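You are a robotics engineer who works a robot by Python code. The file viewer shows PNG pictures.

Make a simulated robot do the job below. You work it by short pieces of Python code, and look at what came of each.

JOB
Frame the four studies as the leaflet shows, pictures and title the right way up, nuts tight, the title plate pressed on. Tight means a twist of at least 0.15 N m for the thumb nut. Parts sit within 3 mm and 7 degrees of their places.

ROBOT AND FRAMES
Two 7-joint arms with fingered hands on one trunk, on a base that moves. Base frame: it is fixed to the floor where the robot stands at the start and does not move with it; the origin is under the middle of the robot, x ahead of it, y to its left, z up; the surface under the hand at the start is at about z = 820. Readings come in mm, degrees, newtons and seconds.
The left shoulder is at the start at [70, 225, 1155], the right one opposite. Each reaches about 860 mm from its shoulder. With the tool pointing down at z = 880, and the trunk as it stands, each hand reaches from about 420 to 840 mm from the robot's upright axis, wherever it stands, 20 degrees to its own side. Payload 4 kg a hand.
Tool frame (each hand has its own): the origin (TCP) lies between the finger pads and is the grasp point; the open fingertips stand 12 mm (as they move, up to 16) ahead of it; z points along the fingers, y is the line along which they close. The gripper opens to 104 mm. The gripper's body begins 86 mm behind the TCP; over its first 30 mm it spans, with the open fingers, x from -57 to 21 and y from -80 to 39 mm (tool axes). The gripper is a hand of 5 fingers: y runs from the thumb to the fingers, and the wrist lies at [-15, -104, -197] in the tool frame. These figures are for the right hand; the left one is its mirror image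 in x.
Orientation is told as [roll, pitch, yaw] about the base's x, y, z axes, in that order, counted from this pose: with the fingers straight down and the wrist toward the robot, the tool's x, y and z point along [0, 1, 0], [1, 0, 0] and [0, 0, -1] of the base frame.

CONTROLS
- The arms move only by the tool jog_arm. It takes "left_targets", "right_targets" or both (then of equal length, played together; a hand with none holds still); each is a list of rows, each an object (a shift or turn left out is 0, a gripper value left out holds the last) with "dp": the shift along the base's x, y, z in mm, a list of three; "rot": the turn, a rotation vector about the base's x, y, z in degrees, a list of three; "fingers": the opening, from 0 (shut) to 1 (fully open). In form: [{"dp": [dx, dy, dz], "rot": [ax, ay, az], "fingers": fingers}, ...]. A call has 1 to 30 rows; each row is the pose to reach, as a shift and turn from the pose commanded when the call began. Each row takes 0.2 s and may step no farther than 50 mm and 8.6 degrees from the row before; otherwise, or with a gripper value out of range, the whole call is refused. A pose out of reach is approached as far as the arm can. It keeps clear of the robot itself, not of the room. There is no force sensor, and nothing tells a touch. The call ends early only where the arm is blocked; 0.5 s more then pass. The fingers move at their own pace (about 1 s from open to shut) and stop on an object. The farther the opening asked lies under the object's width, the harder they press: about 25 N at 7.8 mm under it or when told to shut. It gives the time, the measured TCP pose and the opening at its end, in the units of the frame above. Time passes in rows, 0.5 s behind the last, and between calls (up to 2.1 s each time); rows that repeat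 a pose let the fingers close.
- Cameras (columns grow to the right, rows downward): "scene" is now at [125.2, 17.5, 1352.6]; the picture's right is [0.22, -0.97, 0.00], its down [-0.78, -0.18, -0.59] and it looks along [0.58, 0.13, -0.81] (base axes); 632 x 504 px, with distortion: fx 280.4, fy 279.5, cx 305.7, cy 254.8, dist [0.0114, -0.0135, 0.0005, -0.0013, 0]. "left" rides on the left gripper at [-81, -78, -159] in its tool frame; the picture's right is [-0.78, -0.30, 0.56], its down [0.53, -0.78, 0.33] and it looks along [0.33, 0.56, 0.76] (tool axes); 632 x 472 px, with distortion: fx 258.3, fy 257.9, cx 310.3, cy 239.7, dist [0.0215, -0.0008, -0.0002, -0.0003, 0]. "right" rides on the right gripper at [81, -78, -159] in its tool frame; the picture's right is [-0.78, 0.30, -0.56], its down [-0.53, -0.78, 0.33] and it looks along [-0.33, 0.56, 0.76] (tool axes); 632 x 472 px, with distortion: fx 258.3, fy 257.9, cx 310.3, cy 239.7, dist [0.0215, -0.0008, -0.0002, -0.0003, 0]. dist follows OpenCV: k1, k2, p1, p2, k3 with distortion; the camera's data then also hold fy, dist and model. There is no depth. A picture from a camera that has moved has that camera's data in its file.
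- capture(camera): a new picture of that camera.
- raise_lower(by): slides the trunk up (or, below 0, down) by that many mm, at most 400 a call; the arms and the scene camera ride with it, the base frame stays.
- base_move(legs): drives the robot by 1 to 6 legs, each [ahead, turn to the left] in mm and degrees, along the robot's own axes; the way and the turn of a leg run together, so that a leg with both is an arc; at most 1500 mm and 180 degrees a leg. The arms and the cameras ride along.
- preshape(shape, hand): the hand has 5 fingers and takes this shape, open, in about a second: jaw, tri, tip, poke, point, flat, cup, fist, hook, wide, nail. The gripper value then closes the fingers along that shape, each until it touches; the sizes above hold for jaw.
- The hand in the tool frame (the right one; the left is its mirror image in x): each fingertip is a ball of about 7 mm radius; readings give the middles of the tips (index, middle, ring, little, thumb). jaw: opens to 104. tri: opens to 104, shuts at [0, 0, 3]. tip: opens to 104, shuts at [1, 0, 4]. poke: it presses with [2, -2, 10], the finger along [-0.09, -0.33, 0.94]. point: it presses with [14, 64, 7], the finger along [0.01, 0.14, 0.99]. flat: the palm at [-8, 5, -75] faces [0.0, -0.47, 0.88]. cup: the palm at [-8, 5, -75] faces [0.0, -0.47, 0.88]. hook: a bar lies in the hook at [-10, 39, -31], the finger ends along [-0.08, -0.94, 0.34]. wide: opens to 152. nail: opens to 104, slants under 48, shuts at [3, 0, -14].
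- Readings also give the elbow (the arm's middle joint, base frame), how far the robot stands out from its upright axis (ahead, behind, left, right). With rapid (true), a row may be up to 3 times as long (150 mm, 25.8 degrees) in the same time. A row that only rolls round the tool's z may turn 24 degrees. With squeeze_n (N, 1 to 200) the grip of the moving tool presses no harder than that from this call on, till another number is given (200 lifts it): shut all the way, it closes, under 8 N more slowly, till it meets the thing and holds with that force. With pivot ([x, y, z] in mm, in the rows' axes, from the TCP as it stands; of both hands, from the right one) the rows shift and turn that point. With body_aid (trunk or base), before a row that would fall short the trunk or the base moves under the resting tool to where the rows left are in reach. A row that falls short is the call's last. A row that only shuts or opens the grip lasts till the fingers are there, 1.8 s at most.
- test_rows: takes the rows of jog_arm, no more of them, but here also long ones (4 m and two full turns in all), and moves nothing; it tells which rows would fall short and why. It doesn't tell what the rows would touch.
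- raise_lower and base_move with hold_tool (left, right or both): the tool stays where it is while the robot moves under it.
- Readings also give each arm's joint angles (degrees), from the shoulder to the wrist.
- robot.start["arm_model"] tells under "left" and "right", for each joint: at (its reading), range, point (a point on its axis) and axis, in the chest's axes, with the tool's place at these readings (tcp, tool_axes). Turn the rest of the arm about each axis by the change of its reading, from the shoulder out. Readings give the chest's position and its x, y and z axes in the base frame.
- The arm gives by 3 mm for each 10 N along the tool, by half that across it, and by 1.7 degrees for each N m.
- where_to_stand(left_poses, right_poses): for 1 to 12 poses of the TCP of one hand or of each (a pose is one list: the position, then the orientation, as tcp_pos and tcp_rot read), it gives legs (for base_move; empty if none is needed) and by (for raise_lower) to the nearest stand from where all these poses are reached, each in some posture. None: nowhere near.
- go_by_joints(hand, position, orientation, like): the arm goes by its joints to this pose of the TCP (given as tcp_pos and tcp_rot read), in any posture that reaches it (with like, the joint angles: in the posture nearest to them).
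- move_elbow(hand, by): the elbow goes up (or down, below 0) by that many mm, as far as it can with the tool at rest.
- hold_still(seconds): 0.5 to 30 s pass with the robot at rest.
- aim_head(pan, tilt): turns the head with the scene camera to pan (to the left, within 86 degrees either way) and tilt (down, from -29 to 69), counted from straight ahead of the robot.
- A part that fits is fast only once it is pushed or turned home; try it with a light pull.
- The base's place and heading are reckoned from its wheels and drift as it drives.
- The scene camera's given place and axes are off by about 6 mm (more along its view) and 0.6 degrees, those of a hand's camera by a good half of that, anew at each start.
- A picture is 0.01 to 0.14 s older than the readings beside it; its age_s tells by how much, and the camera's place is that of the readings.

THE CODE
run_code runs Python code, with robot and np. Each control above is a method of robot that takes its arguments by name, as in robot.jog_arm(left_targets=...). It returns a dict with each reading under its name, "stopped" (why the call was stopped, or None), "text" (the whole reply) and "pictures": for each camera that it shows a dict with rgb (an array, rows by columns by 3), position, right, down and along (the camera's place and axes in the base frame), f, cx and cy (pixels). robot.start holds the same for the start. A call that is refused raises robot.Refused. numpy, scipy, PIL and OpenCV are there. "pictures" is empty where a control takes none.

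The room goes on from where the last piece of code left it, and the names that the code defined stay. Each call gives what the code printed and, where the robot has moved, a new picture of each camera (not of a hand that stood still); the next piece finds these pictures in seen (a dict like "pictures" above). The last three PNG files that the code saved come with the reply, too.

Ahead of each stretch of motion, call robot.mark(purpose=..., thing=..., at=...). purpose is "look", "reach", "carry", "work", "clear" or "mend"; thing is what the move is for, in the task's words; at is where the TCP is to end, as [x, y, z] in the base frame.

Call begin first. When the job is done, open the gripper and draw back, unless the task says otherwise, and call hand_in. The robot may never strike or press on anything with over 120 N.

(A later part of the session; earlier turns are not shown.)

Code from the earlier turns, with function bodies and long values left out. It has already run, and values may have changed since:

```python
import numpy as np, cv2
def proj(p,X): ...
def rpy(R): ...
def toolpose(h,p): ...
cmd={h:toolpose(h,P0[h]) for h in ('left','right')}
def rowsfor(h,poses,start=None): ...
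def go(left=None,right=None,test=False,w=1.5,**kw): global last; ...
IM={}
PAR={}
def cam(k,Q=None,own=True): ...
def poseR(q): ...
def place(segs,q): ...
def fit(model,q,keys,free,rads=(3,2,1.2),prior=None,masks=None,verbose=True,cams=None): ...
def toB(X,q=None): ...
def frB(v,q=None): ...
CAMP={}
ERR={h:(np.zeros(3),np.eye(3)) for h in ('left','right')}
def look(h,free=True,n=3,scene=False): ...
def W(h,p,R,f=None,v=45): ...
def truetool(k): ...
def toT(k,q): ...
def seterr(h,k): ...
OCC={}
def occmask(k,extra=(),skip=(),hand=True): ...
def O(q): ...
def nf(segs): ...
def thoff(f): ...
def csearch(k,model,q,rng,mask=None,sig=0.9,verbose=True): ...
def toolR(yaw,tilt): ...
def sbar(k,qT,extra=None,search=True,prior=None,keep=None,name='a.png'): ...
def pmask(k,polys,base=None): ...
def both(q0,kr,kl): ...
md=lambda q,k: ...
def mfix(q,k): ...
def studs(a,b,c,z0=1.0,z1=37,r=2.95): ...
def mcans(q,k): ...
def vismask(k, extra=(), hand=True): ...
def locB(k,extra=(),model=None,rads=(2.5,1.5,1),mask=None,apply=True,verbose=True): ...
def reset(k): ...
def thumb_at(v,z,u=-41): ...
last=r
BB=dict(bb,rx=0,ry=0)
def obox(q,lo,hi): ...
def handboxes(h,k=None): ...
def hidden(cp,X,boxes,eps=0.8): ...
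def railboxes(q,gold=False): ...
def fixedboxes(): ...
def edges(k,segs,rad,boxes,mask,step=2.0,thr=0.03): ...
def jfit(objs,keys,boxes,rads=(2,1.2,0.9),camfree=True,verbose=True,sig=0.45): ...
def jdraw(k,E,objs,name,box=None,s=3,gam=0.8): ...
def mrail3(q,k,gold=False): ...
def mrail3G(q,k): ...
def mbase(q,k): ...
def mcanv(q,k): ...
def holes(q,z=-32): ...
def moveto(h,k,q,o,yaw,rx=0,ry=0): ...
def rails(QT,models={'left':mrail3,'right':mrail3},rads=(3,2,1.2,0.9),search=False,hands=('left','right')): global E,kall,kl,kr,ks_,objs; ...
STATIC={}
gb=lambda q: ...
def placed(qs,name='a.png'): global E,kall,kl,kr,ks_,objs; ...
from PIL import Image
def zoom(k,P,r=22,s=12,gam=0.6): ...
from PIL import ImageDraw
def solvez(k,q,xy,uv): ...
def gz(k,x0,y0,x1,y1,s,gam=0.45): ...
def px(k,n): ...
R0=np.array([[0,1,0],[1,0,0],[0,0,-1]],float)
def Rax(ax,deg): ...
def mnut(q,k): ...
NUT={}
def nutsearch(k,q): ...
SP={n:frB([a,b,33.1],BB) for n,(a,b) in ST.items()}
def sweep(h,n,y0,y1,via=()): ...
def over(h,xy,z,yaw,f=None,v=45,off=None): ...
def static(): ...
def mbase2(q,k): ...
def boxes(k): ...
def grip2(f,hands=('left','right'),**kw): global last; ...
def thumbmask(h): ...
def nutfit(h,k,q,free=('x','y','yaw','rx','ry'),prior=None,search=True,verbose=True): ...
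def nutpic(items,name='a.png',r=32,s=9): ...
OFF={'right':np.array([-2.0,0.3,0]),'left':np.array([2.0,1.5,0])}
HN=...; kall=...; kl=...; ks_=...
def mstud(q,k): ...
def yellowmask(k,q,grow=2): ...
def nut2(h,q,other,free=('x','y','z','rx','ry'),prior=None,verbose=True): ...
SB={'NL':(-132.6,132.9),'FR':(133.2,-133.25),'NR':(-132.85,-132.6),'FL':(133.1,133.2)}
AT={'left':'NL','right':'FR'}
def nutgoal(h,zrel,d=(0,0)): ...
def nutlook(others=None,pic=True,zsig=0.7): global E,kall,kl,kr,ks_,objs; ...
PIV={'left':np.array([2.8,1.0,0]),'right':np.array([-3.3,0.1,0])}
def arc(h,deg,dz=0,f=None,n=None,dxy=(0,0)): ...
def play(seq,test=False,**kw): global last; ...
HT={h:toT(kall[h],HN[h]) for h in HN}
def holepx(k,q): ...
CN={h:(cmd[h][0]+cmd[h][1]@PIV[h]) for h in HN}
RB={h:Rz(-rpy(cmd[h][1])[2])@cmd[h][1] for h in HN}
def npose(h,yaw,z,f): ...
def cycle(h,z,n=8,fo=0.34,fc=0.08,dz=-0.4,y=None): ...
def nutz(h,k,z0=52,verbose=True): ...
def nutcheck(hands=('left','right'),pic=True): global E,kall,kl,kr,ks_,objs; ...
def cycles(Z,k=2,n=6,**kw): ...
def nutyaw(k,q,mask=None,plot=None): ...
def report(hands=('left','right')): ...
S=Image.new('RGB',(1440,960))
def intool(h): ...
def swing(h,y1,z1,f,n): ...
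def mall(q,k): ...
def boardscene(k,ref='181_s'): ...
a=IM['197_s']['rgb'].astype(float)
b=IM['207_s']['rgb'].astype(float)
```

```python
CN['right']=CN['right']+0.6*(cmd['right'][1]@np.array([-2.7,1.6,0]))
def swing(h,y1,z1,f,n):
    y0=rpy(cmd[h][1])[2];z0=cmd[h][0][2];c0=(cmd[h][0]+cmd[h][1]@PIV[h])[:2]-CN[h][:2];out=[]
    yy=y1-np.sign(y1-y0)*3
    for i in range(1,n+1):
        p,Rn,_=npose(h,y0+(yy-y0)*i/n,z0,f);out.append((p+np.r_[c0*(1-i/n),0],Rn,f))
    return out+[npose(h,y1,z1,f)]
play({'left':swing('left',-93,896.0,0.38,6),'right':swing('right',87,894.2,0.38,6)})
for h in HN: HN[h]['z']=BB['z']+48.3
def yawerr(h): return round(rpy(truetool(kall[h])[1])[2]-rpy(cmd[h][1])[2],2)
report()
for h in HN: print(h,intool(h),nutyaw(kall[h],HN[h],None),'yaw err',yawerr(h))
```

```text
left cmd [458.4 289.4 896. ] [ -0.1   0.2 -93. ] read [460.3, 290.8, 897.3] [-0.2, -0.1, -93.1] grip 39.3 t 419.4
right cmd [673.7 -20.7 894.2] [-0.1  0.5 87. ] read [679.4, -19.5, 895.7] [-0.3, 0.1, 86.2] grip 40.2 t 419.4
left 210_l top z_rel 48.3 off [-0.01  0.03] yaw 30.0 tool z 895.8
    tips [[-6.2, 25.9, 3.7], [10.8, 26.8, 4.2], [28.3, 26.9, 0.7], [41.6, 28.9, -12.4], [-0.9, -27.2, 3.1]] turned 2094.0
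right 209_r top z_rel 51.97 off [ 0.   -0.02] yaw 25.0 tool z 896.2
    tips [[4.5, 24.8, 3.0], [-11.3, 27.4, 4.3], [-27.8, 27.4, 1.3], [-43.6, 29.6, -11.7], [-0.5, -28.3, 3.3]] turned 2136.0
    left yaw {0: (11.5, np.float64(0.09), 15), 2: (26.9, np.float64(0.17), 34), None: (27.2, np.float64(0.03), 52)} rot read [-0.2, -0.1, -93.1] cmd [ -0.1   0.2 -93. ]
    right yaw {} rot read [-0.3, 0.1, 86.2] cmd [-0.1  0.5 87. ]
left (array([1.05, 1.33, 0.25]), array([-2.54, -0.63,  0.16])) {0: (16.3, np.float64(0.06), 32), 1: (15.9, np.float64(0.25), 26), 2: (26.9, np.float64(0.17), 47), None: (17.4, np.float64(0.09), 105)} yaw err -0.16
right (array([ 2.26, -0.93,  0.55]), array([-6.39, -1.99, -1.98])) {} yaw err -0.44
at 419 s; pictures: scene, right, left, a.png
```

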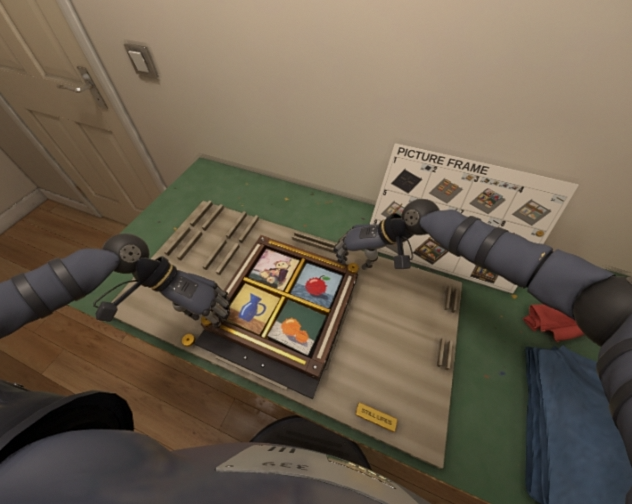

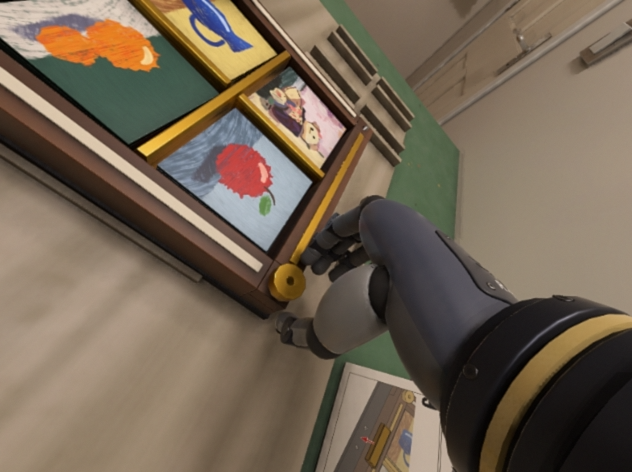

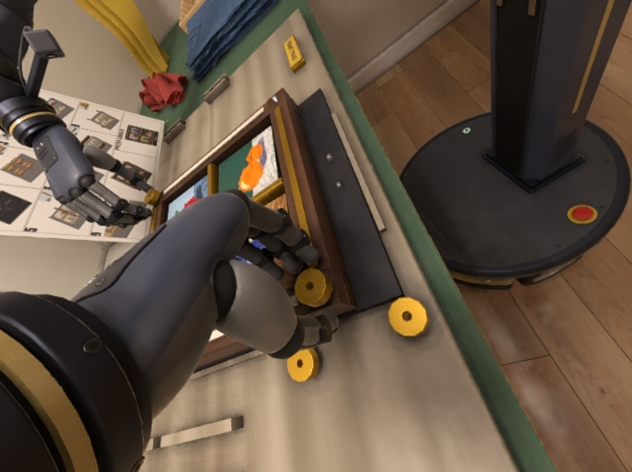

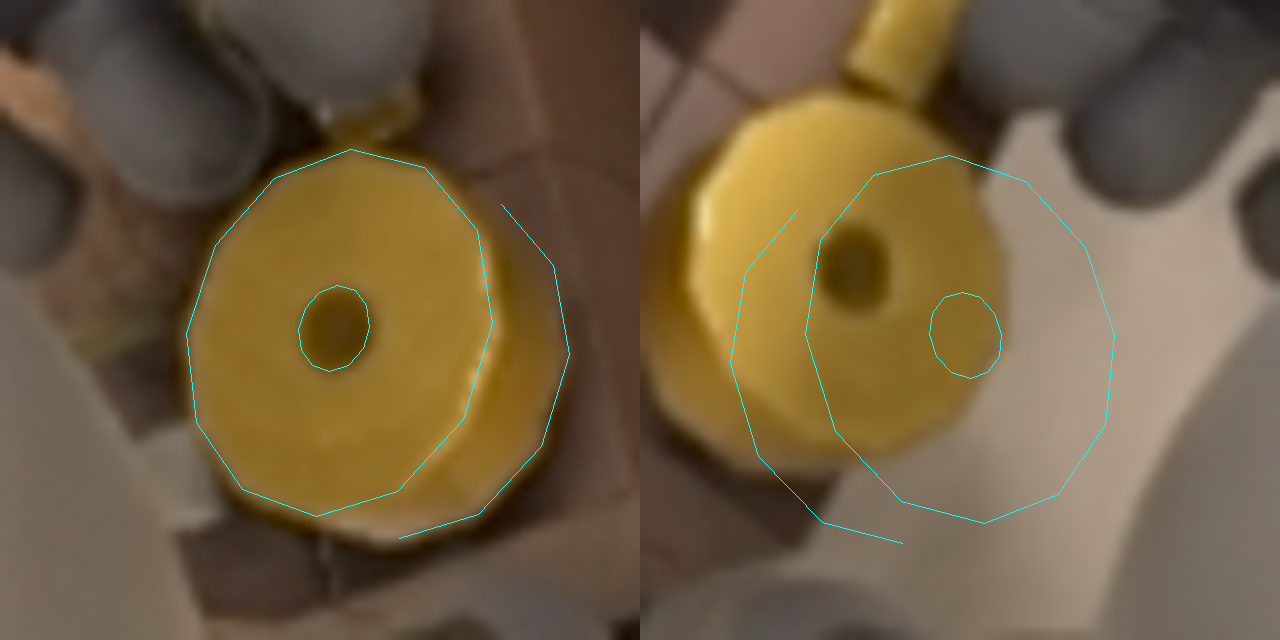

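```python
robot.mark(purpose='mend',thing='free the fingernail from the stripe',at=[float(v) for v in cmd['right'][0]+[0,0,5]])
play({'right':[(cmd['right'][0]+[2,0,2.5],cmd['right'][1],0.38),(cmd['right'][0]+[0,0,5],cmd['right'][1],0.38)]})
kprev=ks_
report()
for h in HN: print(h,intool(h),nutyaw(kall[h],HN[h],None),'yaw err',yawerr(h))
boardscene(kprev);boardscene(ks_)
print({n:np.round([PAR[f'{k}{b}{i}'] for b in 'tr' for i in range(3)],2) for n,k in kall.items()})
```

```text
right cmd [673.7 -20.7 899.2] [-0.1  0.5 87. ] read [674.5, -19.8, 898.7] [0.0, 0.4, 87.1] grip 39.8 t 420.3
left 212_l top z_rel 48.35 off [0.03 0.06] yaw 2.2 tool z 895.8
    tips [[-5.8, 27.0, 4.2], [10.8, 26.8, 4.2], [28.3, 26.9, 0.7], [41.6, 28.9, -12.4], [0.5, -27.5, 3.4]] turned 2094.0
right 211_r top z_rel 48.51 off [-0.11  0.07] yaw 25.2 tool z 899.8
    tips [[5.4, 25.5, 4.1], [-10.1, 26.6, 4.2], [-27.8, 27.4, 1.3], [-43.6, 29.6, -11.7], [-0.5, -28.3, 3.3]] turned 2136.0
    left yaw {0: (20.5, np.float64(0.27), 11), 2: (26.0, np.float64(0.28), 35), None: (23.4, np.float64(0.23), 46)} rot read [-0.1, 0.0, -93.2] cmd [ -0.1   0.2 -93. ]
    right yaw {1: (0.1, np.float64(0.13), 13), 2: (1.8, np.float64(0.18), 33), None: (1.0, np.float64(0.15), 46)} rot read [0.0, 0.4, 87.1] cmd [-0.1  0.5 87. ]
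left (array([3.29, 2.06, 0.19]), array([-0.35, -1.48,  0.22])) {0: (20.6, np.float64(0.16), 28), 1: (19.6, np.float64(0.15), 20), 2: (26.1, np.float64(0.24), 43), None: (22.0, np.float64(0.15), 91)} yaw err -0.23
right (array([-2.84, -0.36,  4.16]), array([-1.26, -1.71, -0.56])) {0: (2.2, np.float64(0.13), 49), 1: (28.0, np.float64(0.07), 31), 2: (2.0, np.float64(0.19), 34), None: (1.4, np.float64(0.11), 114)} yaw err 0.46
209_s board shift a,b [ 0.73 -0.47] yaw -0.31
211_s board shift a,b [ 1.22 -0.43] yaw -0.33
{'left': array([-1.14, -0.15, -0.61, -0.13,  0.05,  0.05]), 'right': array([ 3.04,  0.99,  1.04, -0.13, -0.24,  0.44])}
at 420 s; pictures: scene, right, a.png
```

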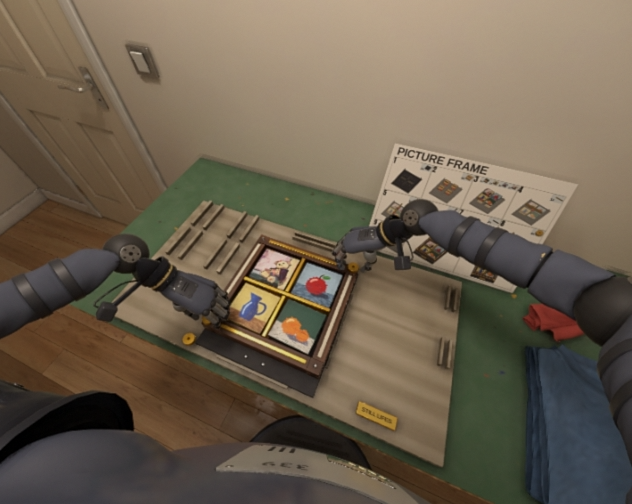

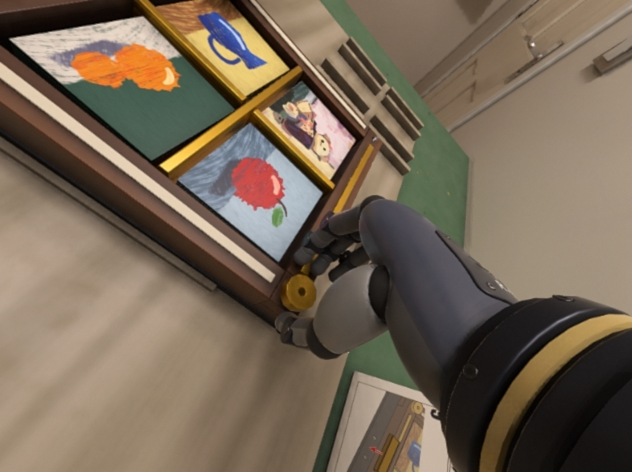

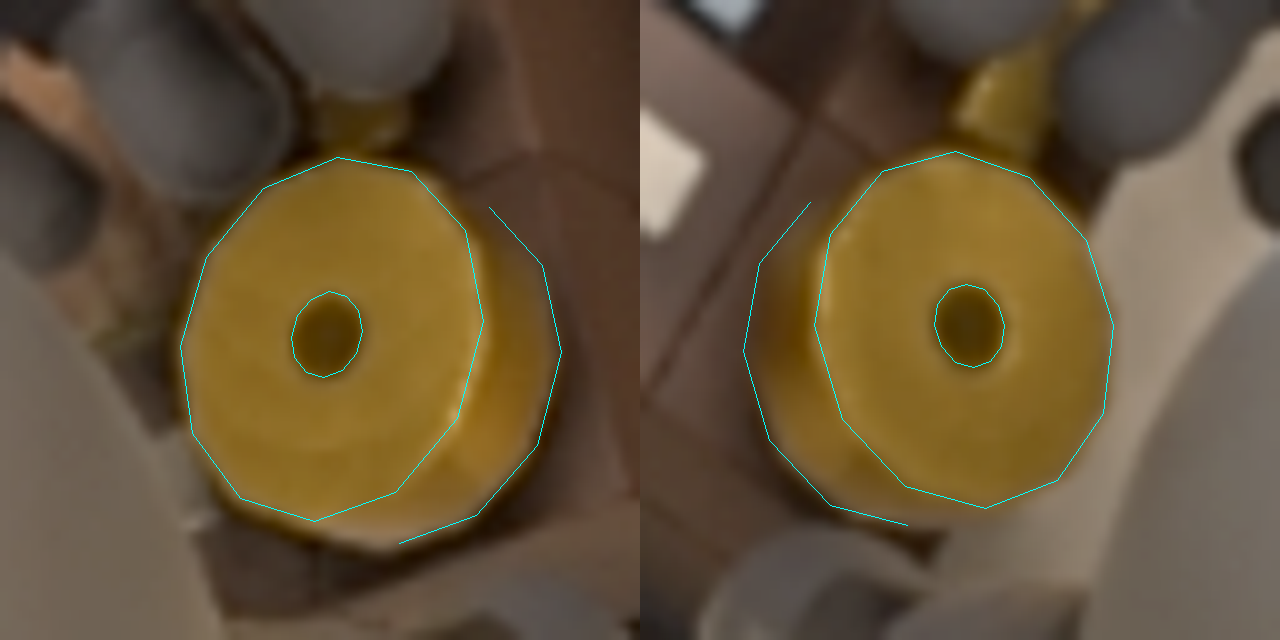

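```python
robot.mark(purpose='work',thing='tighten the thumb nuts',at=[float(v) for v in cmd['right'][0]+[0,0,-3.6]])
CN['left']=CN['left']+0.5*(cmd['left'][1]@np.array([0.5,1.1,0]))
play({'right':[npose('right',87,895.6,0.38)],'left':[npose('left',-93,896.2,0.38)]})
grip2(0.05,squeeze_n=15)
def state(tag,hands=('left','right')):
    nutcheck(hands,pic=False);o={}
    for h in hands:
        t,Rr=truetool(kall[h]);o[h]=dict(k=kall[h],yaw=rpy(Rr)[2],cmd=rpy(cmd[h][1])[2],read=last[h+'_tcp_rot'][2],q=HN[h])
        print('  ',tag,h,'true yaw-cmd',round(o[h]['yaw']-o[h]['cmd'],2),'read-cmd',round(o[h]['read']-o[h]['cmd'],2),intool(h),nutyaw(kall[h],HN[h],thumbmask(h)))
    return o
s0=state('closed')
play({h:arc(h,-14,0,n=5) for h in HN})
s1=state('twisted')
S=Image.new('RGB',(1280,1280))
for i,(k,x0) in enumerate(((s0['left']['k'],280),(s1['left']['k'],280),(s0['right']['k'],270),(s1['right']['k'],270))): S.paste(gz(k,x0,258,x0+64,322,10,0.7),((i%2)*640,(i//2)*640))
S.save('a.png')
```

```text
right cmd [673.7 -20.7 895.6] [-0.1  0.5 87. ] read [673.7, -20.3, 896.1] [0.0, 0.3, 87.1] grip 40.0 t 421.0
left cmd [458.7 288.8 896.2] [ -0.1   0.2 -93. ] read [459.6, 290.5, 896.9] [-0.1, 0.0, -93.3] grip 38.9 t 421.0
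left grip 15.9 [[-6.0, 14.4, 4.6], [10.2, 16.4, 4.0], [28.5, 8.3, 1.1], [41.5, 11.9, -12.5], [-1.1, -17.6, 3.0]] [459.7, 290.1, 896.7] None t 422.3
right grip 21.0 [[7.7, 15.7, 2.6], [-11.0, 18.2, 4.4], [-27.6, 12.2, -0.2], [-41.7, 14.5, -12.8], [-0.4, -18.2, 3.8]] [673.7, -20.8, 895.9] None t 422.3
left 214_l top z_rel 47.98 off [0.07 0.08] yaw 4.7 tool z 895.9
    tips [[-6.0, 14.4, 4.6], [10.2, 16.4, 4.0], [28.5, 8.3, 1.1], [41.5, 11.9, -12.5], [-1.1, -17.6, 3.0]] turned 2094.0
right 213_r top z_rel 48.99 off [-0.04 -0.  ] yaw 14.9 tool z 896.0
    tips [[7.7, 15.7, 2.6], [-11.0, 18.2, 4.4], [-27.6, 12.2, -0.2], [-41.7, 14.5, -12.8], [-0.4, -18.2, 3.8]] turned 2136.0
   closed left true yaw-cmd -0.24 read-cmd -0.2 (array([3.32, 0.97, 0.32]), array([-0.04, -0.95,  0.28])) {0: (9.7, np.float64(0.09), 40), 2: (24.7, np.float64(0.17), 21), None: (9.7, np.float64(0.05), 61)}
   closed right true yaw-cmd 0.53 read-cmd 0.1 (array([-2.29,  1.2 ,  0.38]), array([-1.74, -0.1 , -0.39])) {0: (8.2, np.float64(0.12), 38), 1: (1.7, np.float64(0.11), 10), 2: (2.0, np.float64(0.19), 22), None: (6.0, np.float64(0.11), 70)}
left cmd [459.  289.4 896.2] [  -0.1    0.2 -107. ] read [459.7, 290.7, 896.5] [-0.2, 0.0, -106.8] grip 16.1 t 423.8
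right cmd [673.8 -19.9 895.6] [-0.1  0.5 73. ] read [671.8, -18.9, 894.5] [0.2, 0.5, 73.3] grip 19.9 t 423.8
left 216_l top z_rel 48.72 off [0.1  0.05] yaw 24.1 tool z 896.2
    tips [[-7.4, 13.8, 3.4], [12.2, 15.8, 4.1], [28.5, 8.3, 1.1], [42.2, 10.4, -11.7], [-3.2, -16.5, 3.3]] turned 2094.0
right 215_r top z_rel 48.59 off [-0.12  0.18] yaw 1.9 tool z 895.9
    tips [[6.2, 15.0, 4.1], [-11.0, 18.2, 4.4], [-27.6, 12.2, -0.2], [-42.1, 12.9, -13.4], [-3.1, -17.5, 1.9]] turned 2136.0
   twisted left true yaw-cmd 0.29 read-cmd 0.2 (array([3.06, 0.21, 0.59]), array([-0.07, -0.25,  0.01])) {0: (24.6, np.float64(0.16), 24), 2: (29.6, np.float64(0.17), 10), None: (25.1, np.float64(0.15), 34)}
   twisted right true yaw-cmd 0.78 read-cmd 0.3 (array([-4.13,  1.22,  0.29]), array([ 0.34, -0.38, -0.32])) {0: (0.6, np.float64(0.11), 35), 2: (1.6, np.float64(0.16), 21), None: (0.9, np.float64(0.12), 56)}
at 424 s; pictures: scene, right, left, a.png
```

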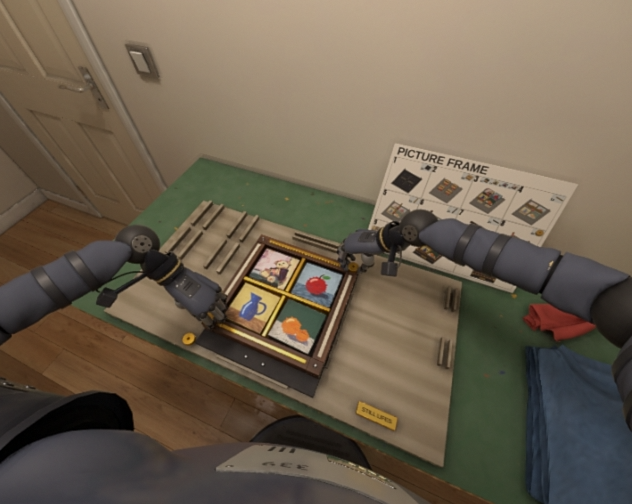

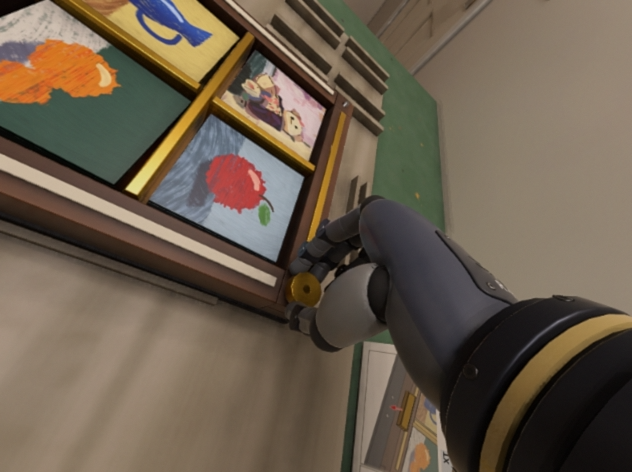

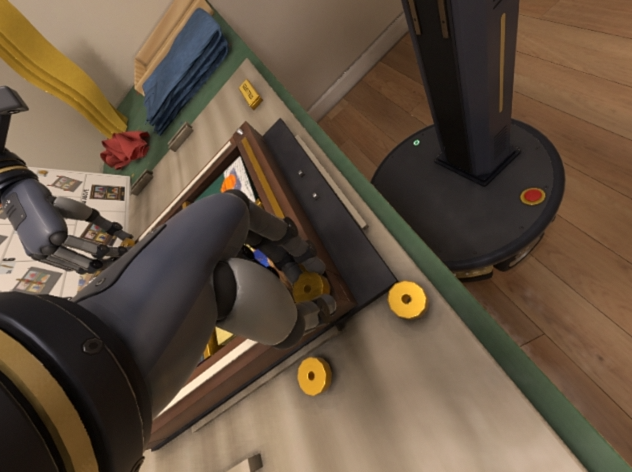

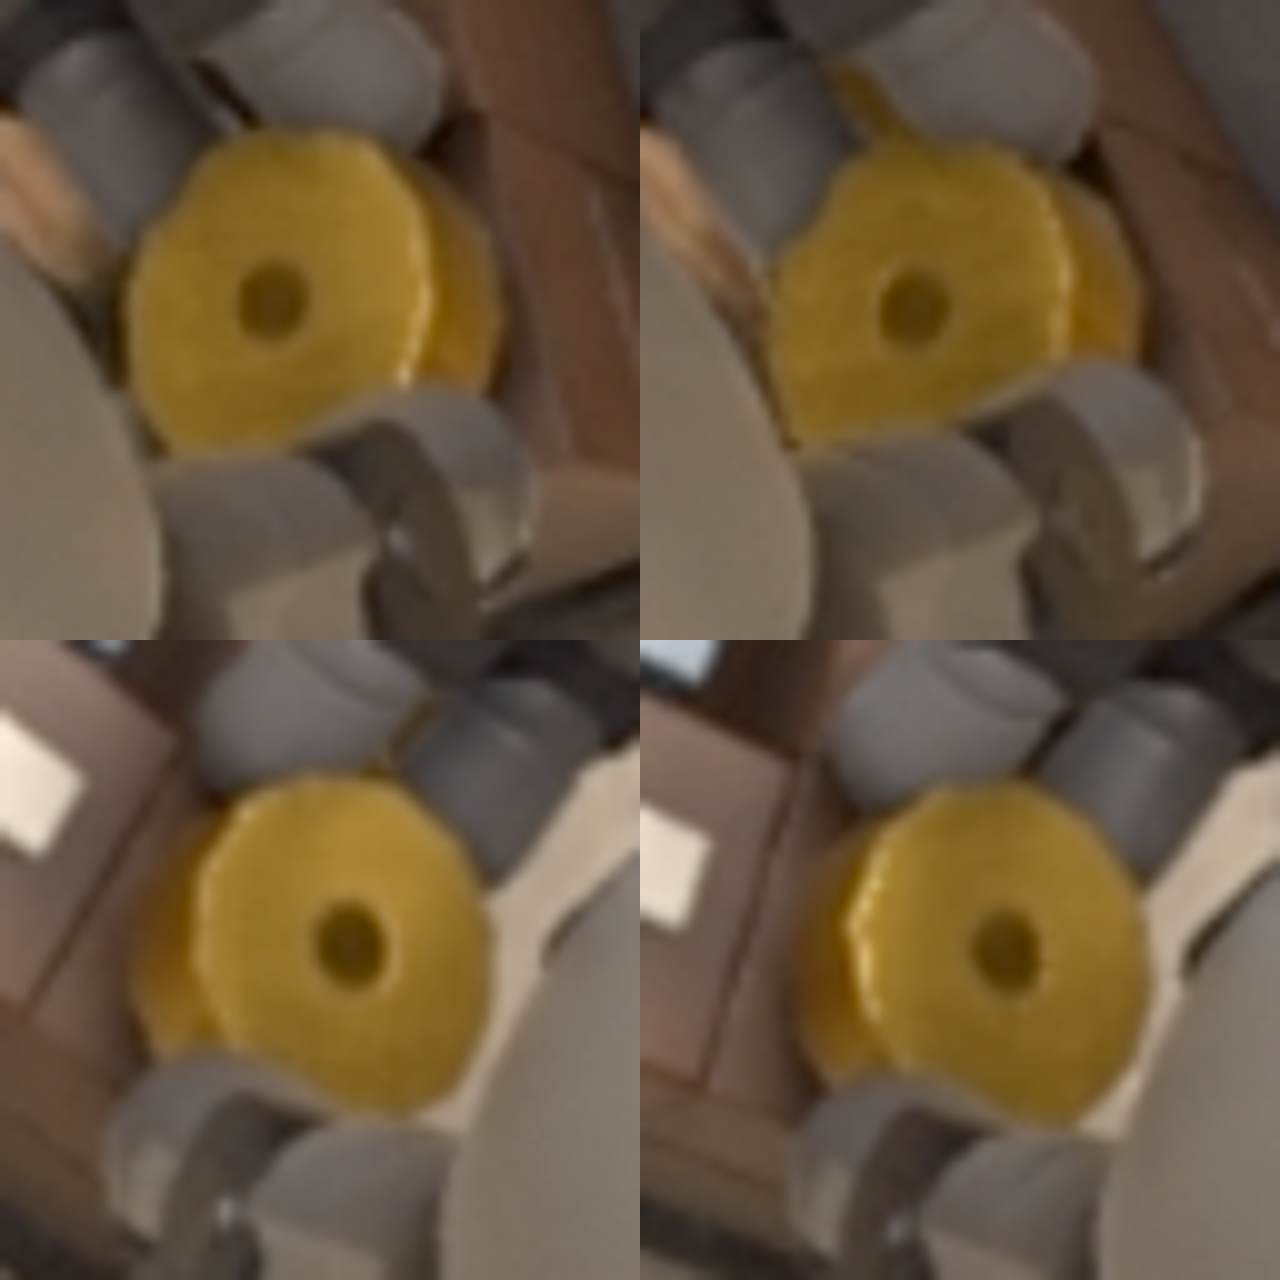

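```python
grip2(0.36)
s2=state('opened')
for h in HN: print(h,'spring-back',round(s1[h]['yaw']-s2[h]['yaw'],2),'deg ->',round((s1[h]['yaw']-s2[h]['yaw'])/1.7,2),'Nm',nutyaw(kall[h],HN[h],None))
for h in HN:
    for s in (s0,s1,s2): print(h,s[h]['k'],'raw yaw',round(rpy(toolpose(h,IM[s[h]['k']])[1])[2],2),'true',round(s[h]['yaw'],2),'read',s[h]['read'])
S=Image.new('RGB',(1280,1280))
for i,(k,x0) in enumerate(((s1['left']['k'],280),(s2['left']['k'],280),(s1['right']['k'],270),(s2['right']['k'],270))): S.paste(gz(k,x0,258,x0+64,322,10,0.7),((i%2)*640,(i//2)*640))
S.save('a.png')
```

```text
left grip 36.5 [[-5.9, 25.7, 3.9], [10.6, 26.1, 4.8], [27.7, 25.9, 1.2], [42.3, 28.6, -12.9], [0.0, -26.8, 2.3]] [460.7, 290.6, 895.6] None t 425.3
right grip 39.3 [[5.4, 28.6, 3.8], [-10.9, 26.0, 4.5], [-28.0, 25.8, -0.4], [-41.6, 28.5, -12.6], [-0.2, -27.3, 3.0]] [673.1, -20.2, 895.9] None t 425.3
left 218_l top z_rel 49.18 off [0.03 0.04] yaw 21.0 tool z 896.7
    tips [[-5.9, 25.7, 3.9], [10.6, 26.1, 4.8], [27.7, 25.9, 1.2], [42.3, 28.6, -12.9], [0.0, -26.8, 2.3]] turned 2094.0
right 217_r top z_rel 49.16 off [-0.12  0.12] yaw 5.8 tool z 897.6
    tips [[5.4, 28.6, 3.8], [-10.9, 26.0, 4.5], [-28.0, 25.8, -0.4], [-41.6, 28.5, -12.6], [-0.2, -27.3, 3.0]] turned 2136.0
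   opened left true yaw-cmd -0.21 read-cmd -0.2 (array([ 2.45, -0.64,  1.14]), array([-0.41,  0.72, -0.53])) {0: (24.2, np.float64(0.06), 36), 2: (24.7, np.float64(0.14), 11), None: (24.3, np.float64(0.06), 47)}
   opened right true yaw-cmd 0.48 read-cmd 0.1 (array([-2.81,  0.76,  1.95]), array([-1.06, -0.49, -1.96])) {0: (9.8, np.float64(0.09), 20), 1: (0.0, np.float64(0.08), 13), 2: (29.8, np.float64(0.05), 23), None: (5.6, np.float64(0.04), 56)}
left spring-back 0.5 deg -> 0.29 Nm {0: (18.2, np.float64(0.06), 75), 1: (28.1, np.float64(0.16), 19), 2: (23.9, np.float64(0.2), 14), None: (22.4, np.float64(0.05), 108)}
right spring-back 0.3 deg -> 0.18 Nm {0: (2.7, np.float64(0.06), 70), 1: (0.4, np.float64(0.03), 18), 2: (29.8, np.float64(0.05), 23), None: (2.3, np.float64(0.06), 111)}
left 214_l raw yaw -93.17 true -93.24 read -93.2
left 216_l raw yaw -106.85 true -106.71 read -106.8
left 218_l raw yaw -107.27 true -107.21 read -107.2
right 213_r raw yaw 87.02 true 87.53 read 87.1
right 215_r raw yaw 73.3 true 73.78 read 73.3
right 217_r raw yaw 73.01 true 73.48 read 73.1
at 425 s; pictures: scene, right, left, a.png
```

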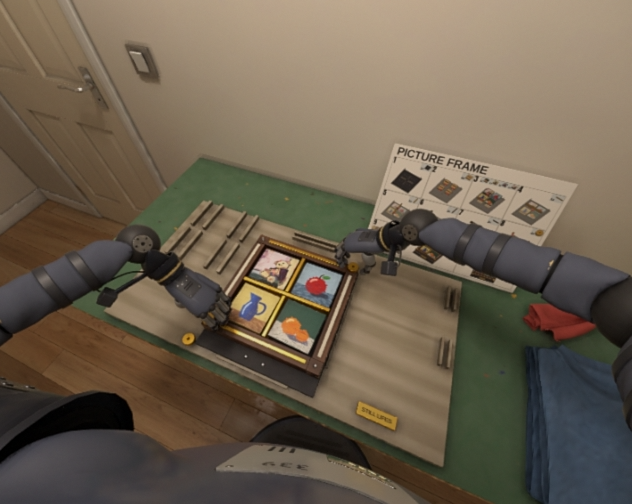

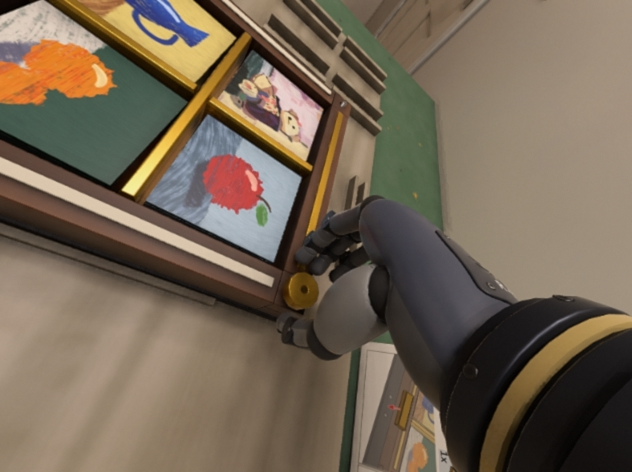

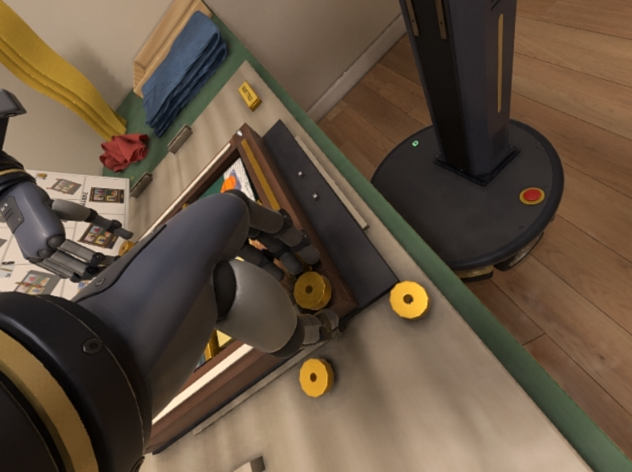

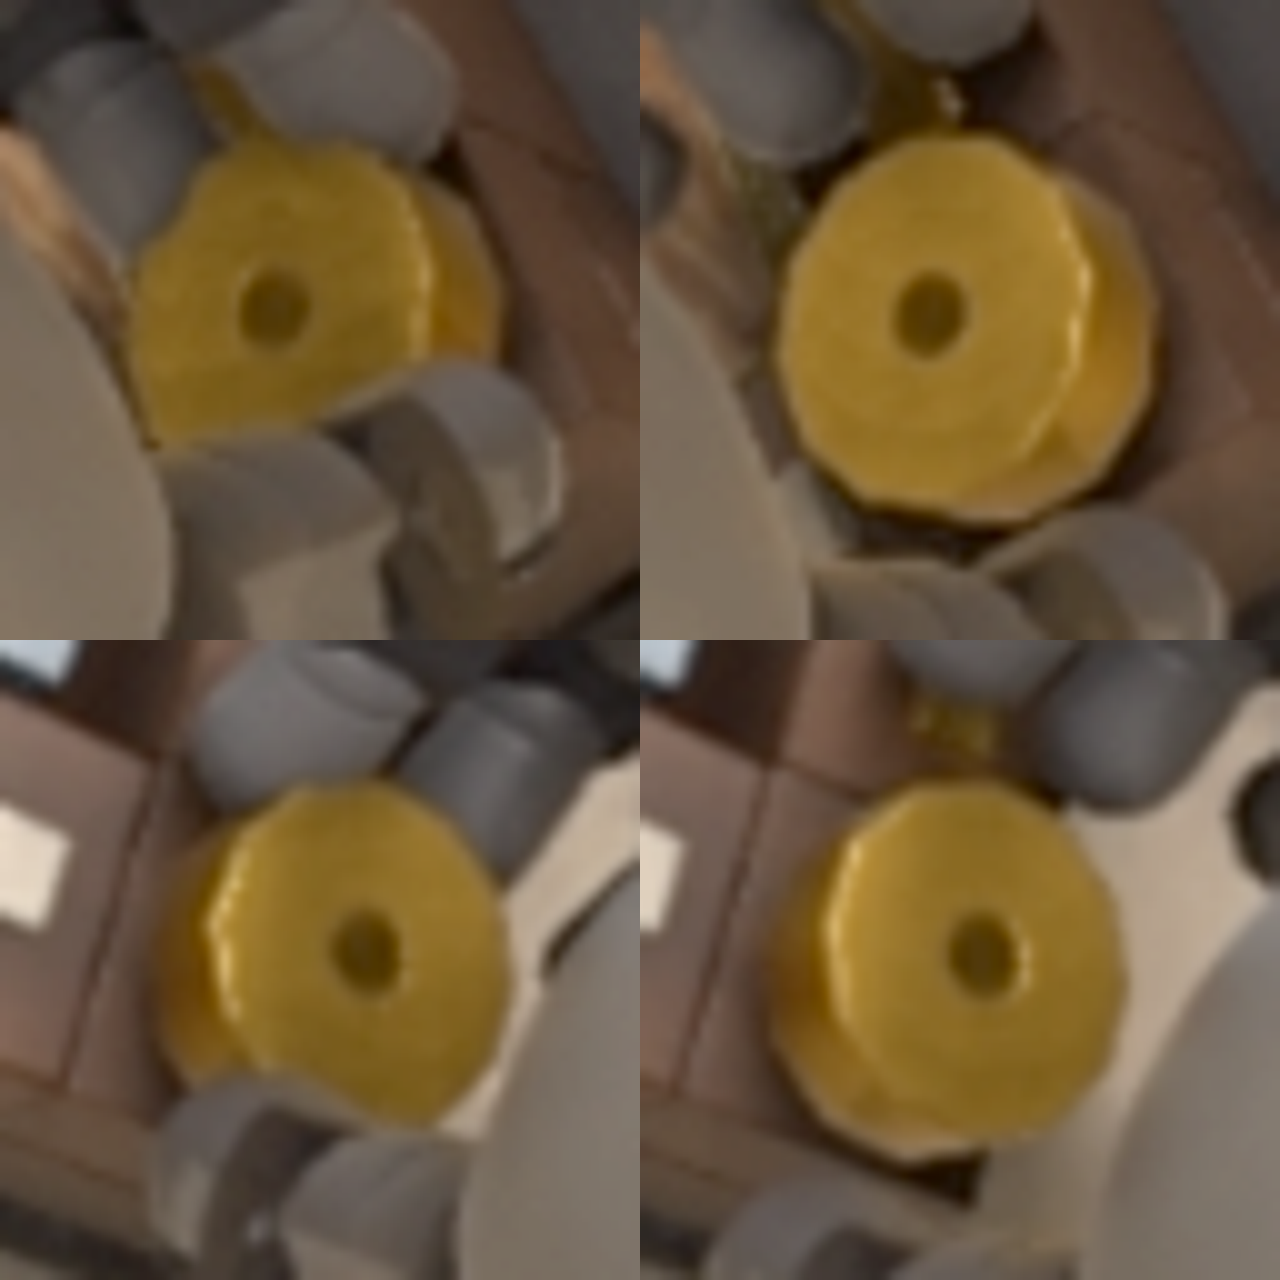

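```python
ERR['left']=(np.array([-0.8,-1.6,0.2]),RB['left']@R0.T)
Lp=[(cmd['left'][0]+[0,0,22],cmd['left'][1],0.36,14),W('left',[440,312,922],-55,0.36,30),over('left',O(NUT['n3']),882,5,0.36,20)]
pr=npose('right',92,898.2,0.36)
Rp=[(cmd['right'][0]+[0,0,2.6],cmd['right'][1],0.36,2),(pr[0],pr[1],0.36,3),(pr[0],pr[1],0.36,3)]
if go(left=Lp,right=Rp,test=True):
    robot.mark(purpose='reach',thing='third thumb nut',at=[float(NUT['n3']['x']),float(NUT['n3']['y']),853.])
    go(left=Lp,right=Rp)
    robot.mark(purpose='work',thing='tighten the far right thumb nut',at=[float(v) for v in pr[0]])
    play({'right':[npose('right',92,895.6,0.36),npose('right',92,895.6,0.03)]},squeeze_n=22)
    play({'right':arc('right',-24,0,n=6)})
    s1=state('twisted',('right',))
    grip2(0.36,hands=('right',))
    s2=state('opened',('right',))
    h='right';print('spring-back',round(s1[h]['yaw']-s2[h]['yaw'],2),[round(rpy(toolpose(h,IM[s[h]['k']])[1])[2],2) for s in (s1,s2)])
    S=Image.new('RGB',(1280,640))
    for i,k in enumerate((s1['right']['k'],s2['right']['k'])): S.paste(gz(k,270,258,334,322,10,0.7),(i*640,0))
    S.save('a.png')
```

```text
18 rows: every row is in reach
left cmd [417.  326.7 882.2] [-0.1  0.2  5. ] read [417.8, 328.0, 883.3] [0.0, 0.2, 5.0] grip 35.9 q [-43.6, 20.2, 17.4, 136.5, 20.6, -58.8, 9.9] t 429.7
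right cmd [673.7 -20.9 898.2] [-0.1  0.5 92. ] read [674.2, -20.1, 898.2] [-0.1, 0.3, 91.8] grip 36.3 q [65.8, 23.1, -88.0, 70.9, 101.9, -51.2, -56.6] t 429.7
right cmd [673.7 -20.9 895.6] [-0.1  0.5 92. ] read [672.0, -22.1, 895.0] [0.0, 0.5, 91.8] grip 19.2 t 430.9
right cmd [673.9 -19.6 895.6] [-0.1  0.5 68. ] read [671.7, -20.0, 895.8] [0.1, 0.7, 68.4] grip 16.3 t 432.6
right 219_r top z_rel 48.17 off [-0.12  0.23] yaw 13.2 tool z 895.3
    tips [[7.8, 12.3, 2.8], [-11.0, 19.1, 4.5], [-28.8, 11.6, 0.7], [-42.5, 12.8, -13.6], [-4.7, -15.9, 2.3]] turned 2136.0
   twisted right true yaw-cmd 1.01 read-cmd 0.4 (array([-4.84,  2.33, -0.36]), array([1.48, 0.32, 0.32])) {0: (0.4, np.float64(0.11), 32), 1: (20.9, np.float64(0.05), 14), 2: (28.8, np.float64(0.16), 20), None: (29.3, np.float64(0.09), 66)}
right grip 41.1 [[4.7, 30.1, 4.1], [-11.0, 25.8, 4.1], [-28.1, 26.3, 0.0], [-42.2, 27.8, -13.0], [-1.0, -26.4, 3.2]] [673.8, -20.1, 896.9] None t 434.1
right 221_r top z_rel 48.66 off [-0.12  0.16] yaw 4.9 tool z 897.0
    tips [[4.7, 30.1, 4.1], [-11.0, 25.8, 4.1], [-28.1, 26.3, 0.0], [-42.2, 27.8, -13.0], [-1.0, -26.4, 3.2]] turned 2136.0
   opened right true yaw-cmd 0.49 read-cmd -0.0 (array([-2.15,  0.52,  1.44]), array([-1.69, -0.45, -1.45])) {0: (21.7, np.float64(0.15), 34), 1: (27.6, np.float64(0.07), 10), 2: (0.9, np.float64(0.19), 23), None: (24.3, np.float64(0.09), 67)}
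spring-back 0.52 [np.float64(68.49), np.float64(68.01)]
at 434 s; pictures: scene, right, left, a.png
```

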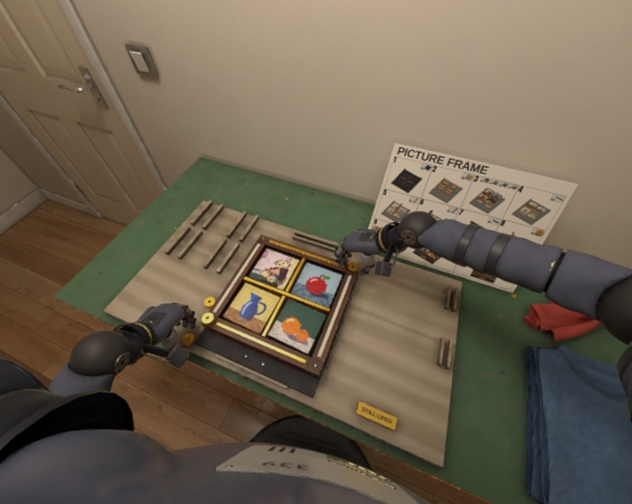

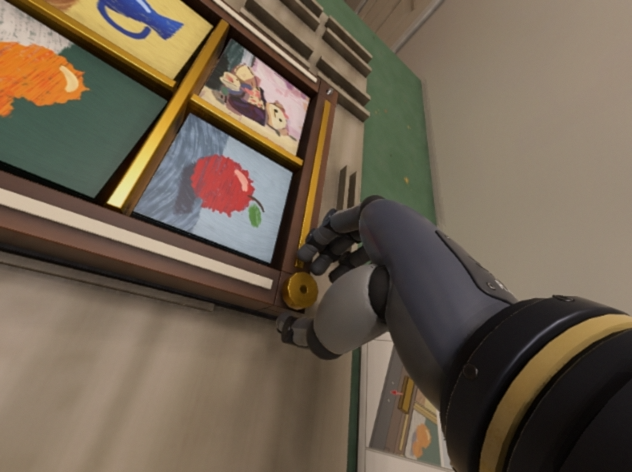

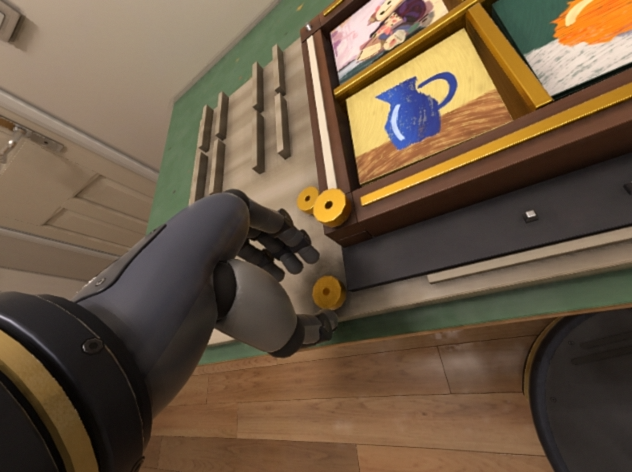

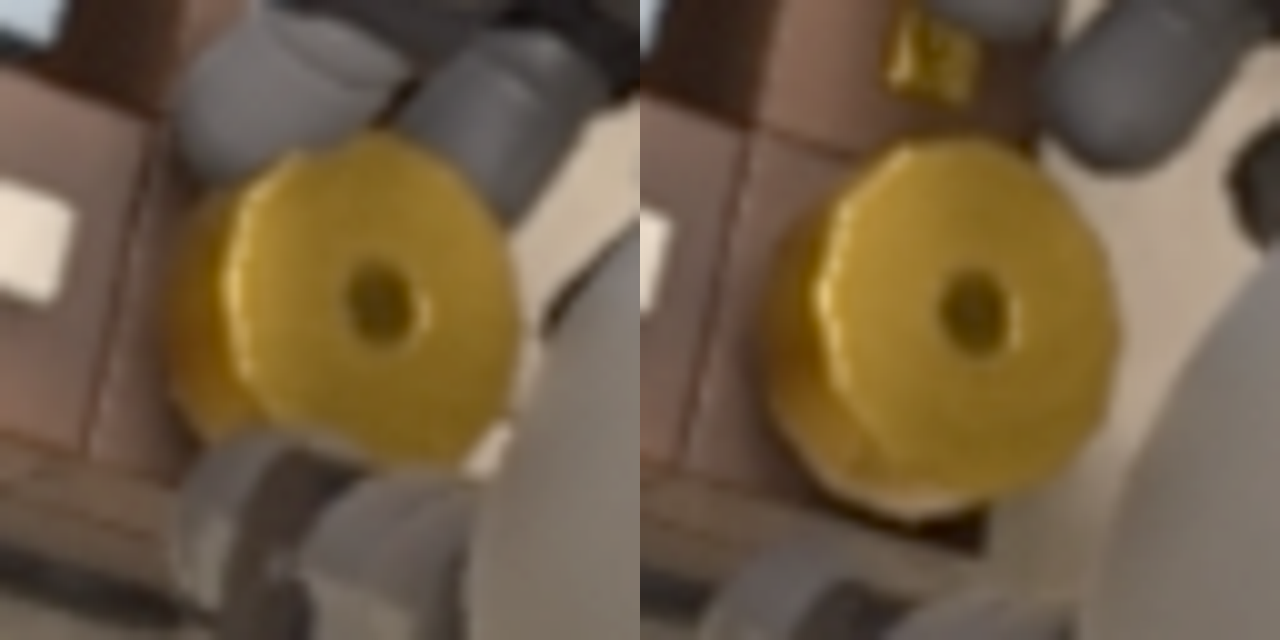

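```python
DONE={'NL':dict(HN['left']),'FR':dict(HN['right'])}
q=dict(NUT['n3'],z=853.0,Tn=10.3);q=csearch(kl,mnut,q,dict(u=(4,1),v=(4,1),yaw=(12.5,5)),verbose=False)
NUT['n3']=fit(mnut,q,[kl],('x','y','yaw'),rads=(2,1.2,1),masks={kl:occmask(kl,skip=tuple(OCC))})
t,Rr=truetool(kl);print('in tool',(Rr.T@(O(NUT['n3'])-t)).round(1),'B',toB(O(NUT['n3']),BB).round(1));seterr('left',kl);print(ERR['left'][0])
nutpic([(kl,NUT['n3']),(kl,dict(DONE['NL'],z=BB['z']+48.3,Tn=10.3))],r=32,s=10)
OFF['left']=np.array([2.5,0.3,0])
Rp=[(cmd['right'][0]+[0,0,25],cmd['right'][1],0.36,15),W('right',[640,-80,945],108,0.36,25)]
for y0,y1 in ((-10,-130),(-25,-140),(-40,-150)):
    way=[over('left',O(NUT['n3']),853,5),over('left',O(NUT['n3']),925,0),over('left',SP['NR'],925,y0),over('left',SP['NR'],900,y0)]+[over('left',SP['NR'],900,y) for y in np.arange(y0-10,y1-1,-10)]
    rr=[(Rp[0][0],Rp[0][1])]+[(Rp[1][0],Rp[1][1])]*(len(way)-1)
    print(y0,y1,robot.test_rows(left_targets=rowsfor('left',[w[:2] for w in way]),right_targets=rowsfor('right',rr))['text'].split('\n')[0][:260])
```

```text
{'x': (418.23, 0.09), 'y': (329.4, 0.09), 'yaw': (19.71, 3.75)} {'222_l': (43, 0.13)}
in tool [ 2.8  3.  28.7] B [-182.7  165.5    5.7]
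[1.43275699 0.29370403 0.44929539]
-10 -130 left hand would fall short: row 3, 4, 5, 6 (row 3: joint 4 at its end (1 is at the shoulder); short by 276.0 mm and 9.0 degrees; another posture of the arm reaches the last pose; with body_aid the robot looks for a place from which the rows are in reach)
-25 -140 left hand would fall short: row 3, 4, 5 (row 3: joint 4 at its end (1 is at the shoulder); short by 271.0 mm and 22.0 degrees; another posture of the arm reaches the last pose; with body_aid the robot looks for a place from which the rows are in reach)
-40 -150 left hand would fall short: row 3, 4 (row 3: joint 4 at its end (1 is at the shoulder); short by 267.0 mm and 35.0 degrees; another posture of the arm reaches the last pose; with body_aid the robot looks for a place from which the rows are in reach)
at 434 s; pictures: scene, a.png
```

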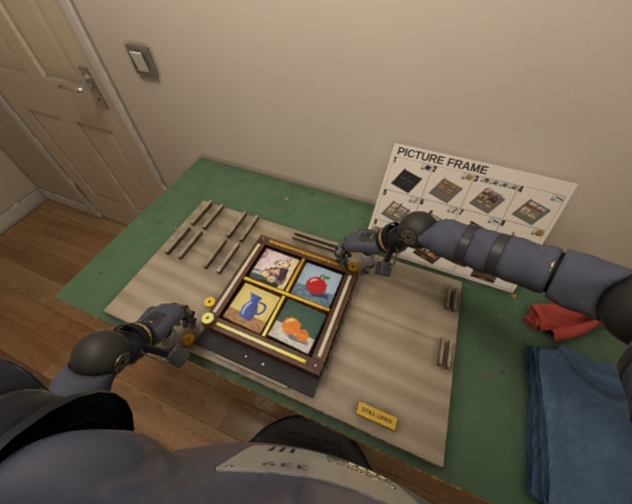

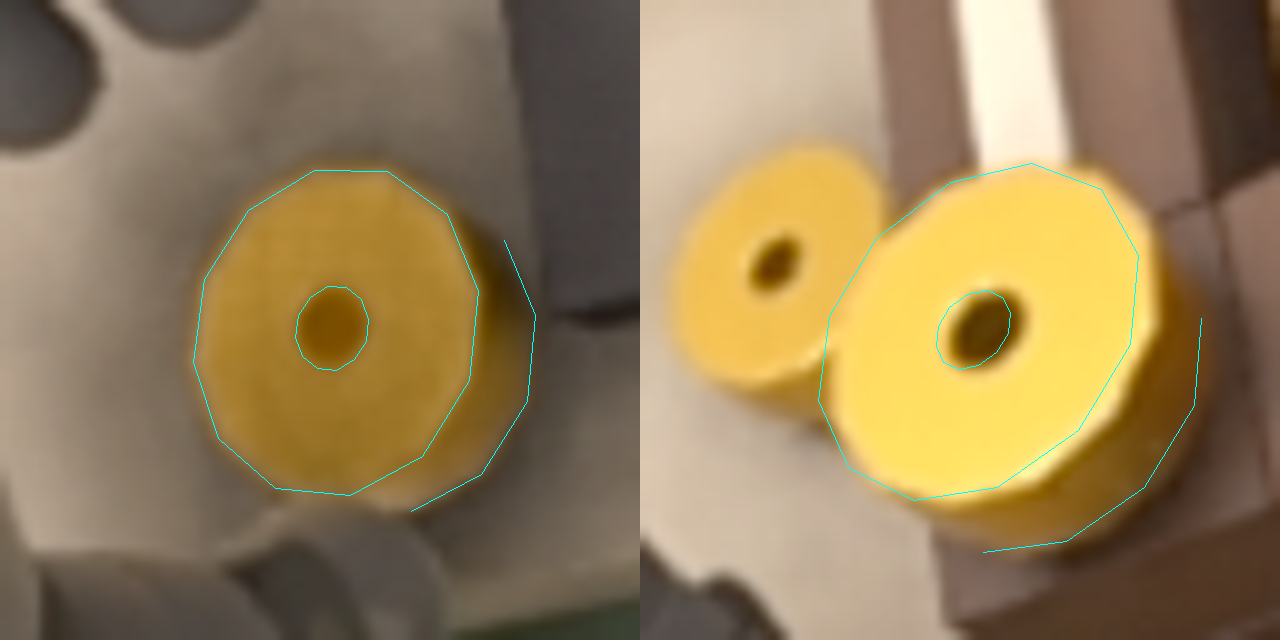

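```python
for y0,y1 in ((-10,-130),(-25,-140),(-40,-150),(-55,-150)):
    way=[over('left',O(NUT['n3']),853,5),over('left',O(NUT['n3'])+[8,0,0],915,-3),W('left',[465,280,930],-20),W('left',[475,170,930],(y0-25)/2-10),over('left',SP['NR'],925,y0),over('left',SP['NR'],900,y0)]+[over('left',SP['NR'],900,y) for y in np.arange(y0-10,y1-1,-10)]
    rr=[(Rp[0][0],Rp[0][1])]+[(Rp[1][0],Rp[1][1])]*(len(way)-1)
    print(y0,y1,robot.test_rows(left_targets=rowsfor('left',[w[:2] for w in way]),right_targets=rowsfor('right',rr))['text'].split('\n')[0][:260])
```

```text
-10 -130 every row is in reach
-25 -140 every row is in reach
-40 -150 every row is in reach
-55 -150 every row is in reach
at 434 s; pictures: scene
```

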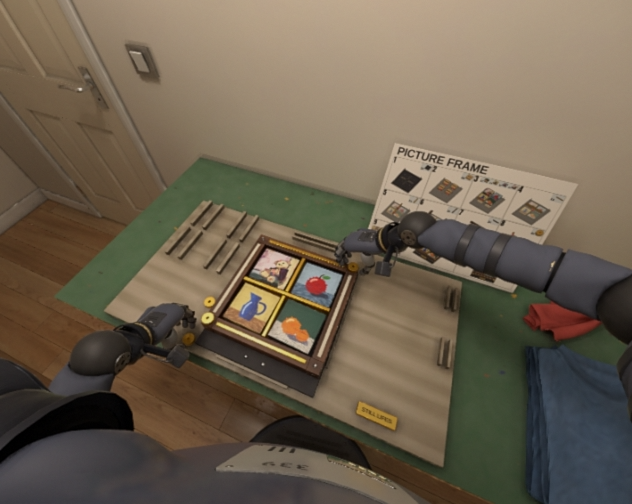

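```python
robot.mark(purpose='reach',thing='third thumb nut',at=[float(NUT['n3']['x']),float(NUT['n3']['y']),853.])
ERR['right']=(np.array([-0.8,0.3,-0.8]),RB['right']@R0.T)
Rp=[(cmd['right'][0]+[0,0,25],cmd['right'][1],0.36,12),W('right',[630,-70,940],108,0.36,25)]
Lp=[over('left',O(NUT['n3']),867,5,0.36,5),over('left',O(NUT['n3']),852.8,5,0.36,4)]
go(left=Lp,right=Rp)
grip2(0.05,hands=('left',),squeeze_n=12)
kl=look('left',free=False)
q=nutfit('left',kl,dict(NUT['n3'],Tn=10.5));HT['left']=toT(kl,q);nutpic([(kl,q)])
```

```text
left cmd [419.6 327.2 853.2] [0.  0.2 4.9] read [420.3, 328.4, 853.6] [0.0, 0.3, 4.9] grip 35.9 q [-42.5, 19.1, 15.0, 131.6, 18.9, -54.6, 8.6] t 436.4
right cmd [629.2 -69.7 939.2] [  0.5  -0.1 108. ] read [630.2, -69.6, 939.4] [0.5, -0.1, 108.2] grip 38.5 q [69.7, 31.9, -88.7, 81.1, 109.9, -61.8, -70.0] t 436.4
left grip 17.0 [[-5.8, 14.8, 4.1], [10.7, 18.1, 3.9], [28.3, 9.5, -0.3], [42.7, 10.7, -12.1], [-1.2, -17.0, 3.0]] [420.2, 328.6, 853.3] None t 437.6
223_l tool [419.33 326.64 853.39] [-0.07  0.15  4.85] cmd-meas [ 0.25  0.53 -0.15] [0.11 0.01 0.08] tips [[-5.8, 14.8, 4.1], [10.7, 18.1, 3.9], [28.3, 9.5, -0.3], [42.7, 10.7, -12.1], [-1.2, -17.0, 3.0]] w 17.0
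{'x': (420.44, 0.13), 'y': (331.29, 0.1), 'yaw': (24.8, 3.97), 'rx': (2.7, 1.58), 'ry': (0.85, 1.23)} {'223_l': (31, 0.19)}
left nut in tool [4.53 1.5  0.38] axis in tool [-2.3  1.6] yaw-tool 19.9
at 438 s; pictures: scene, right, left, a.png
```

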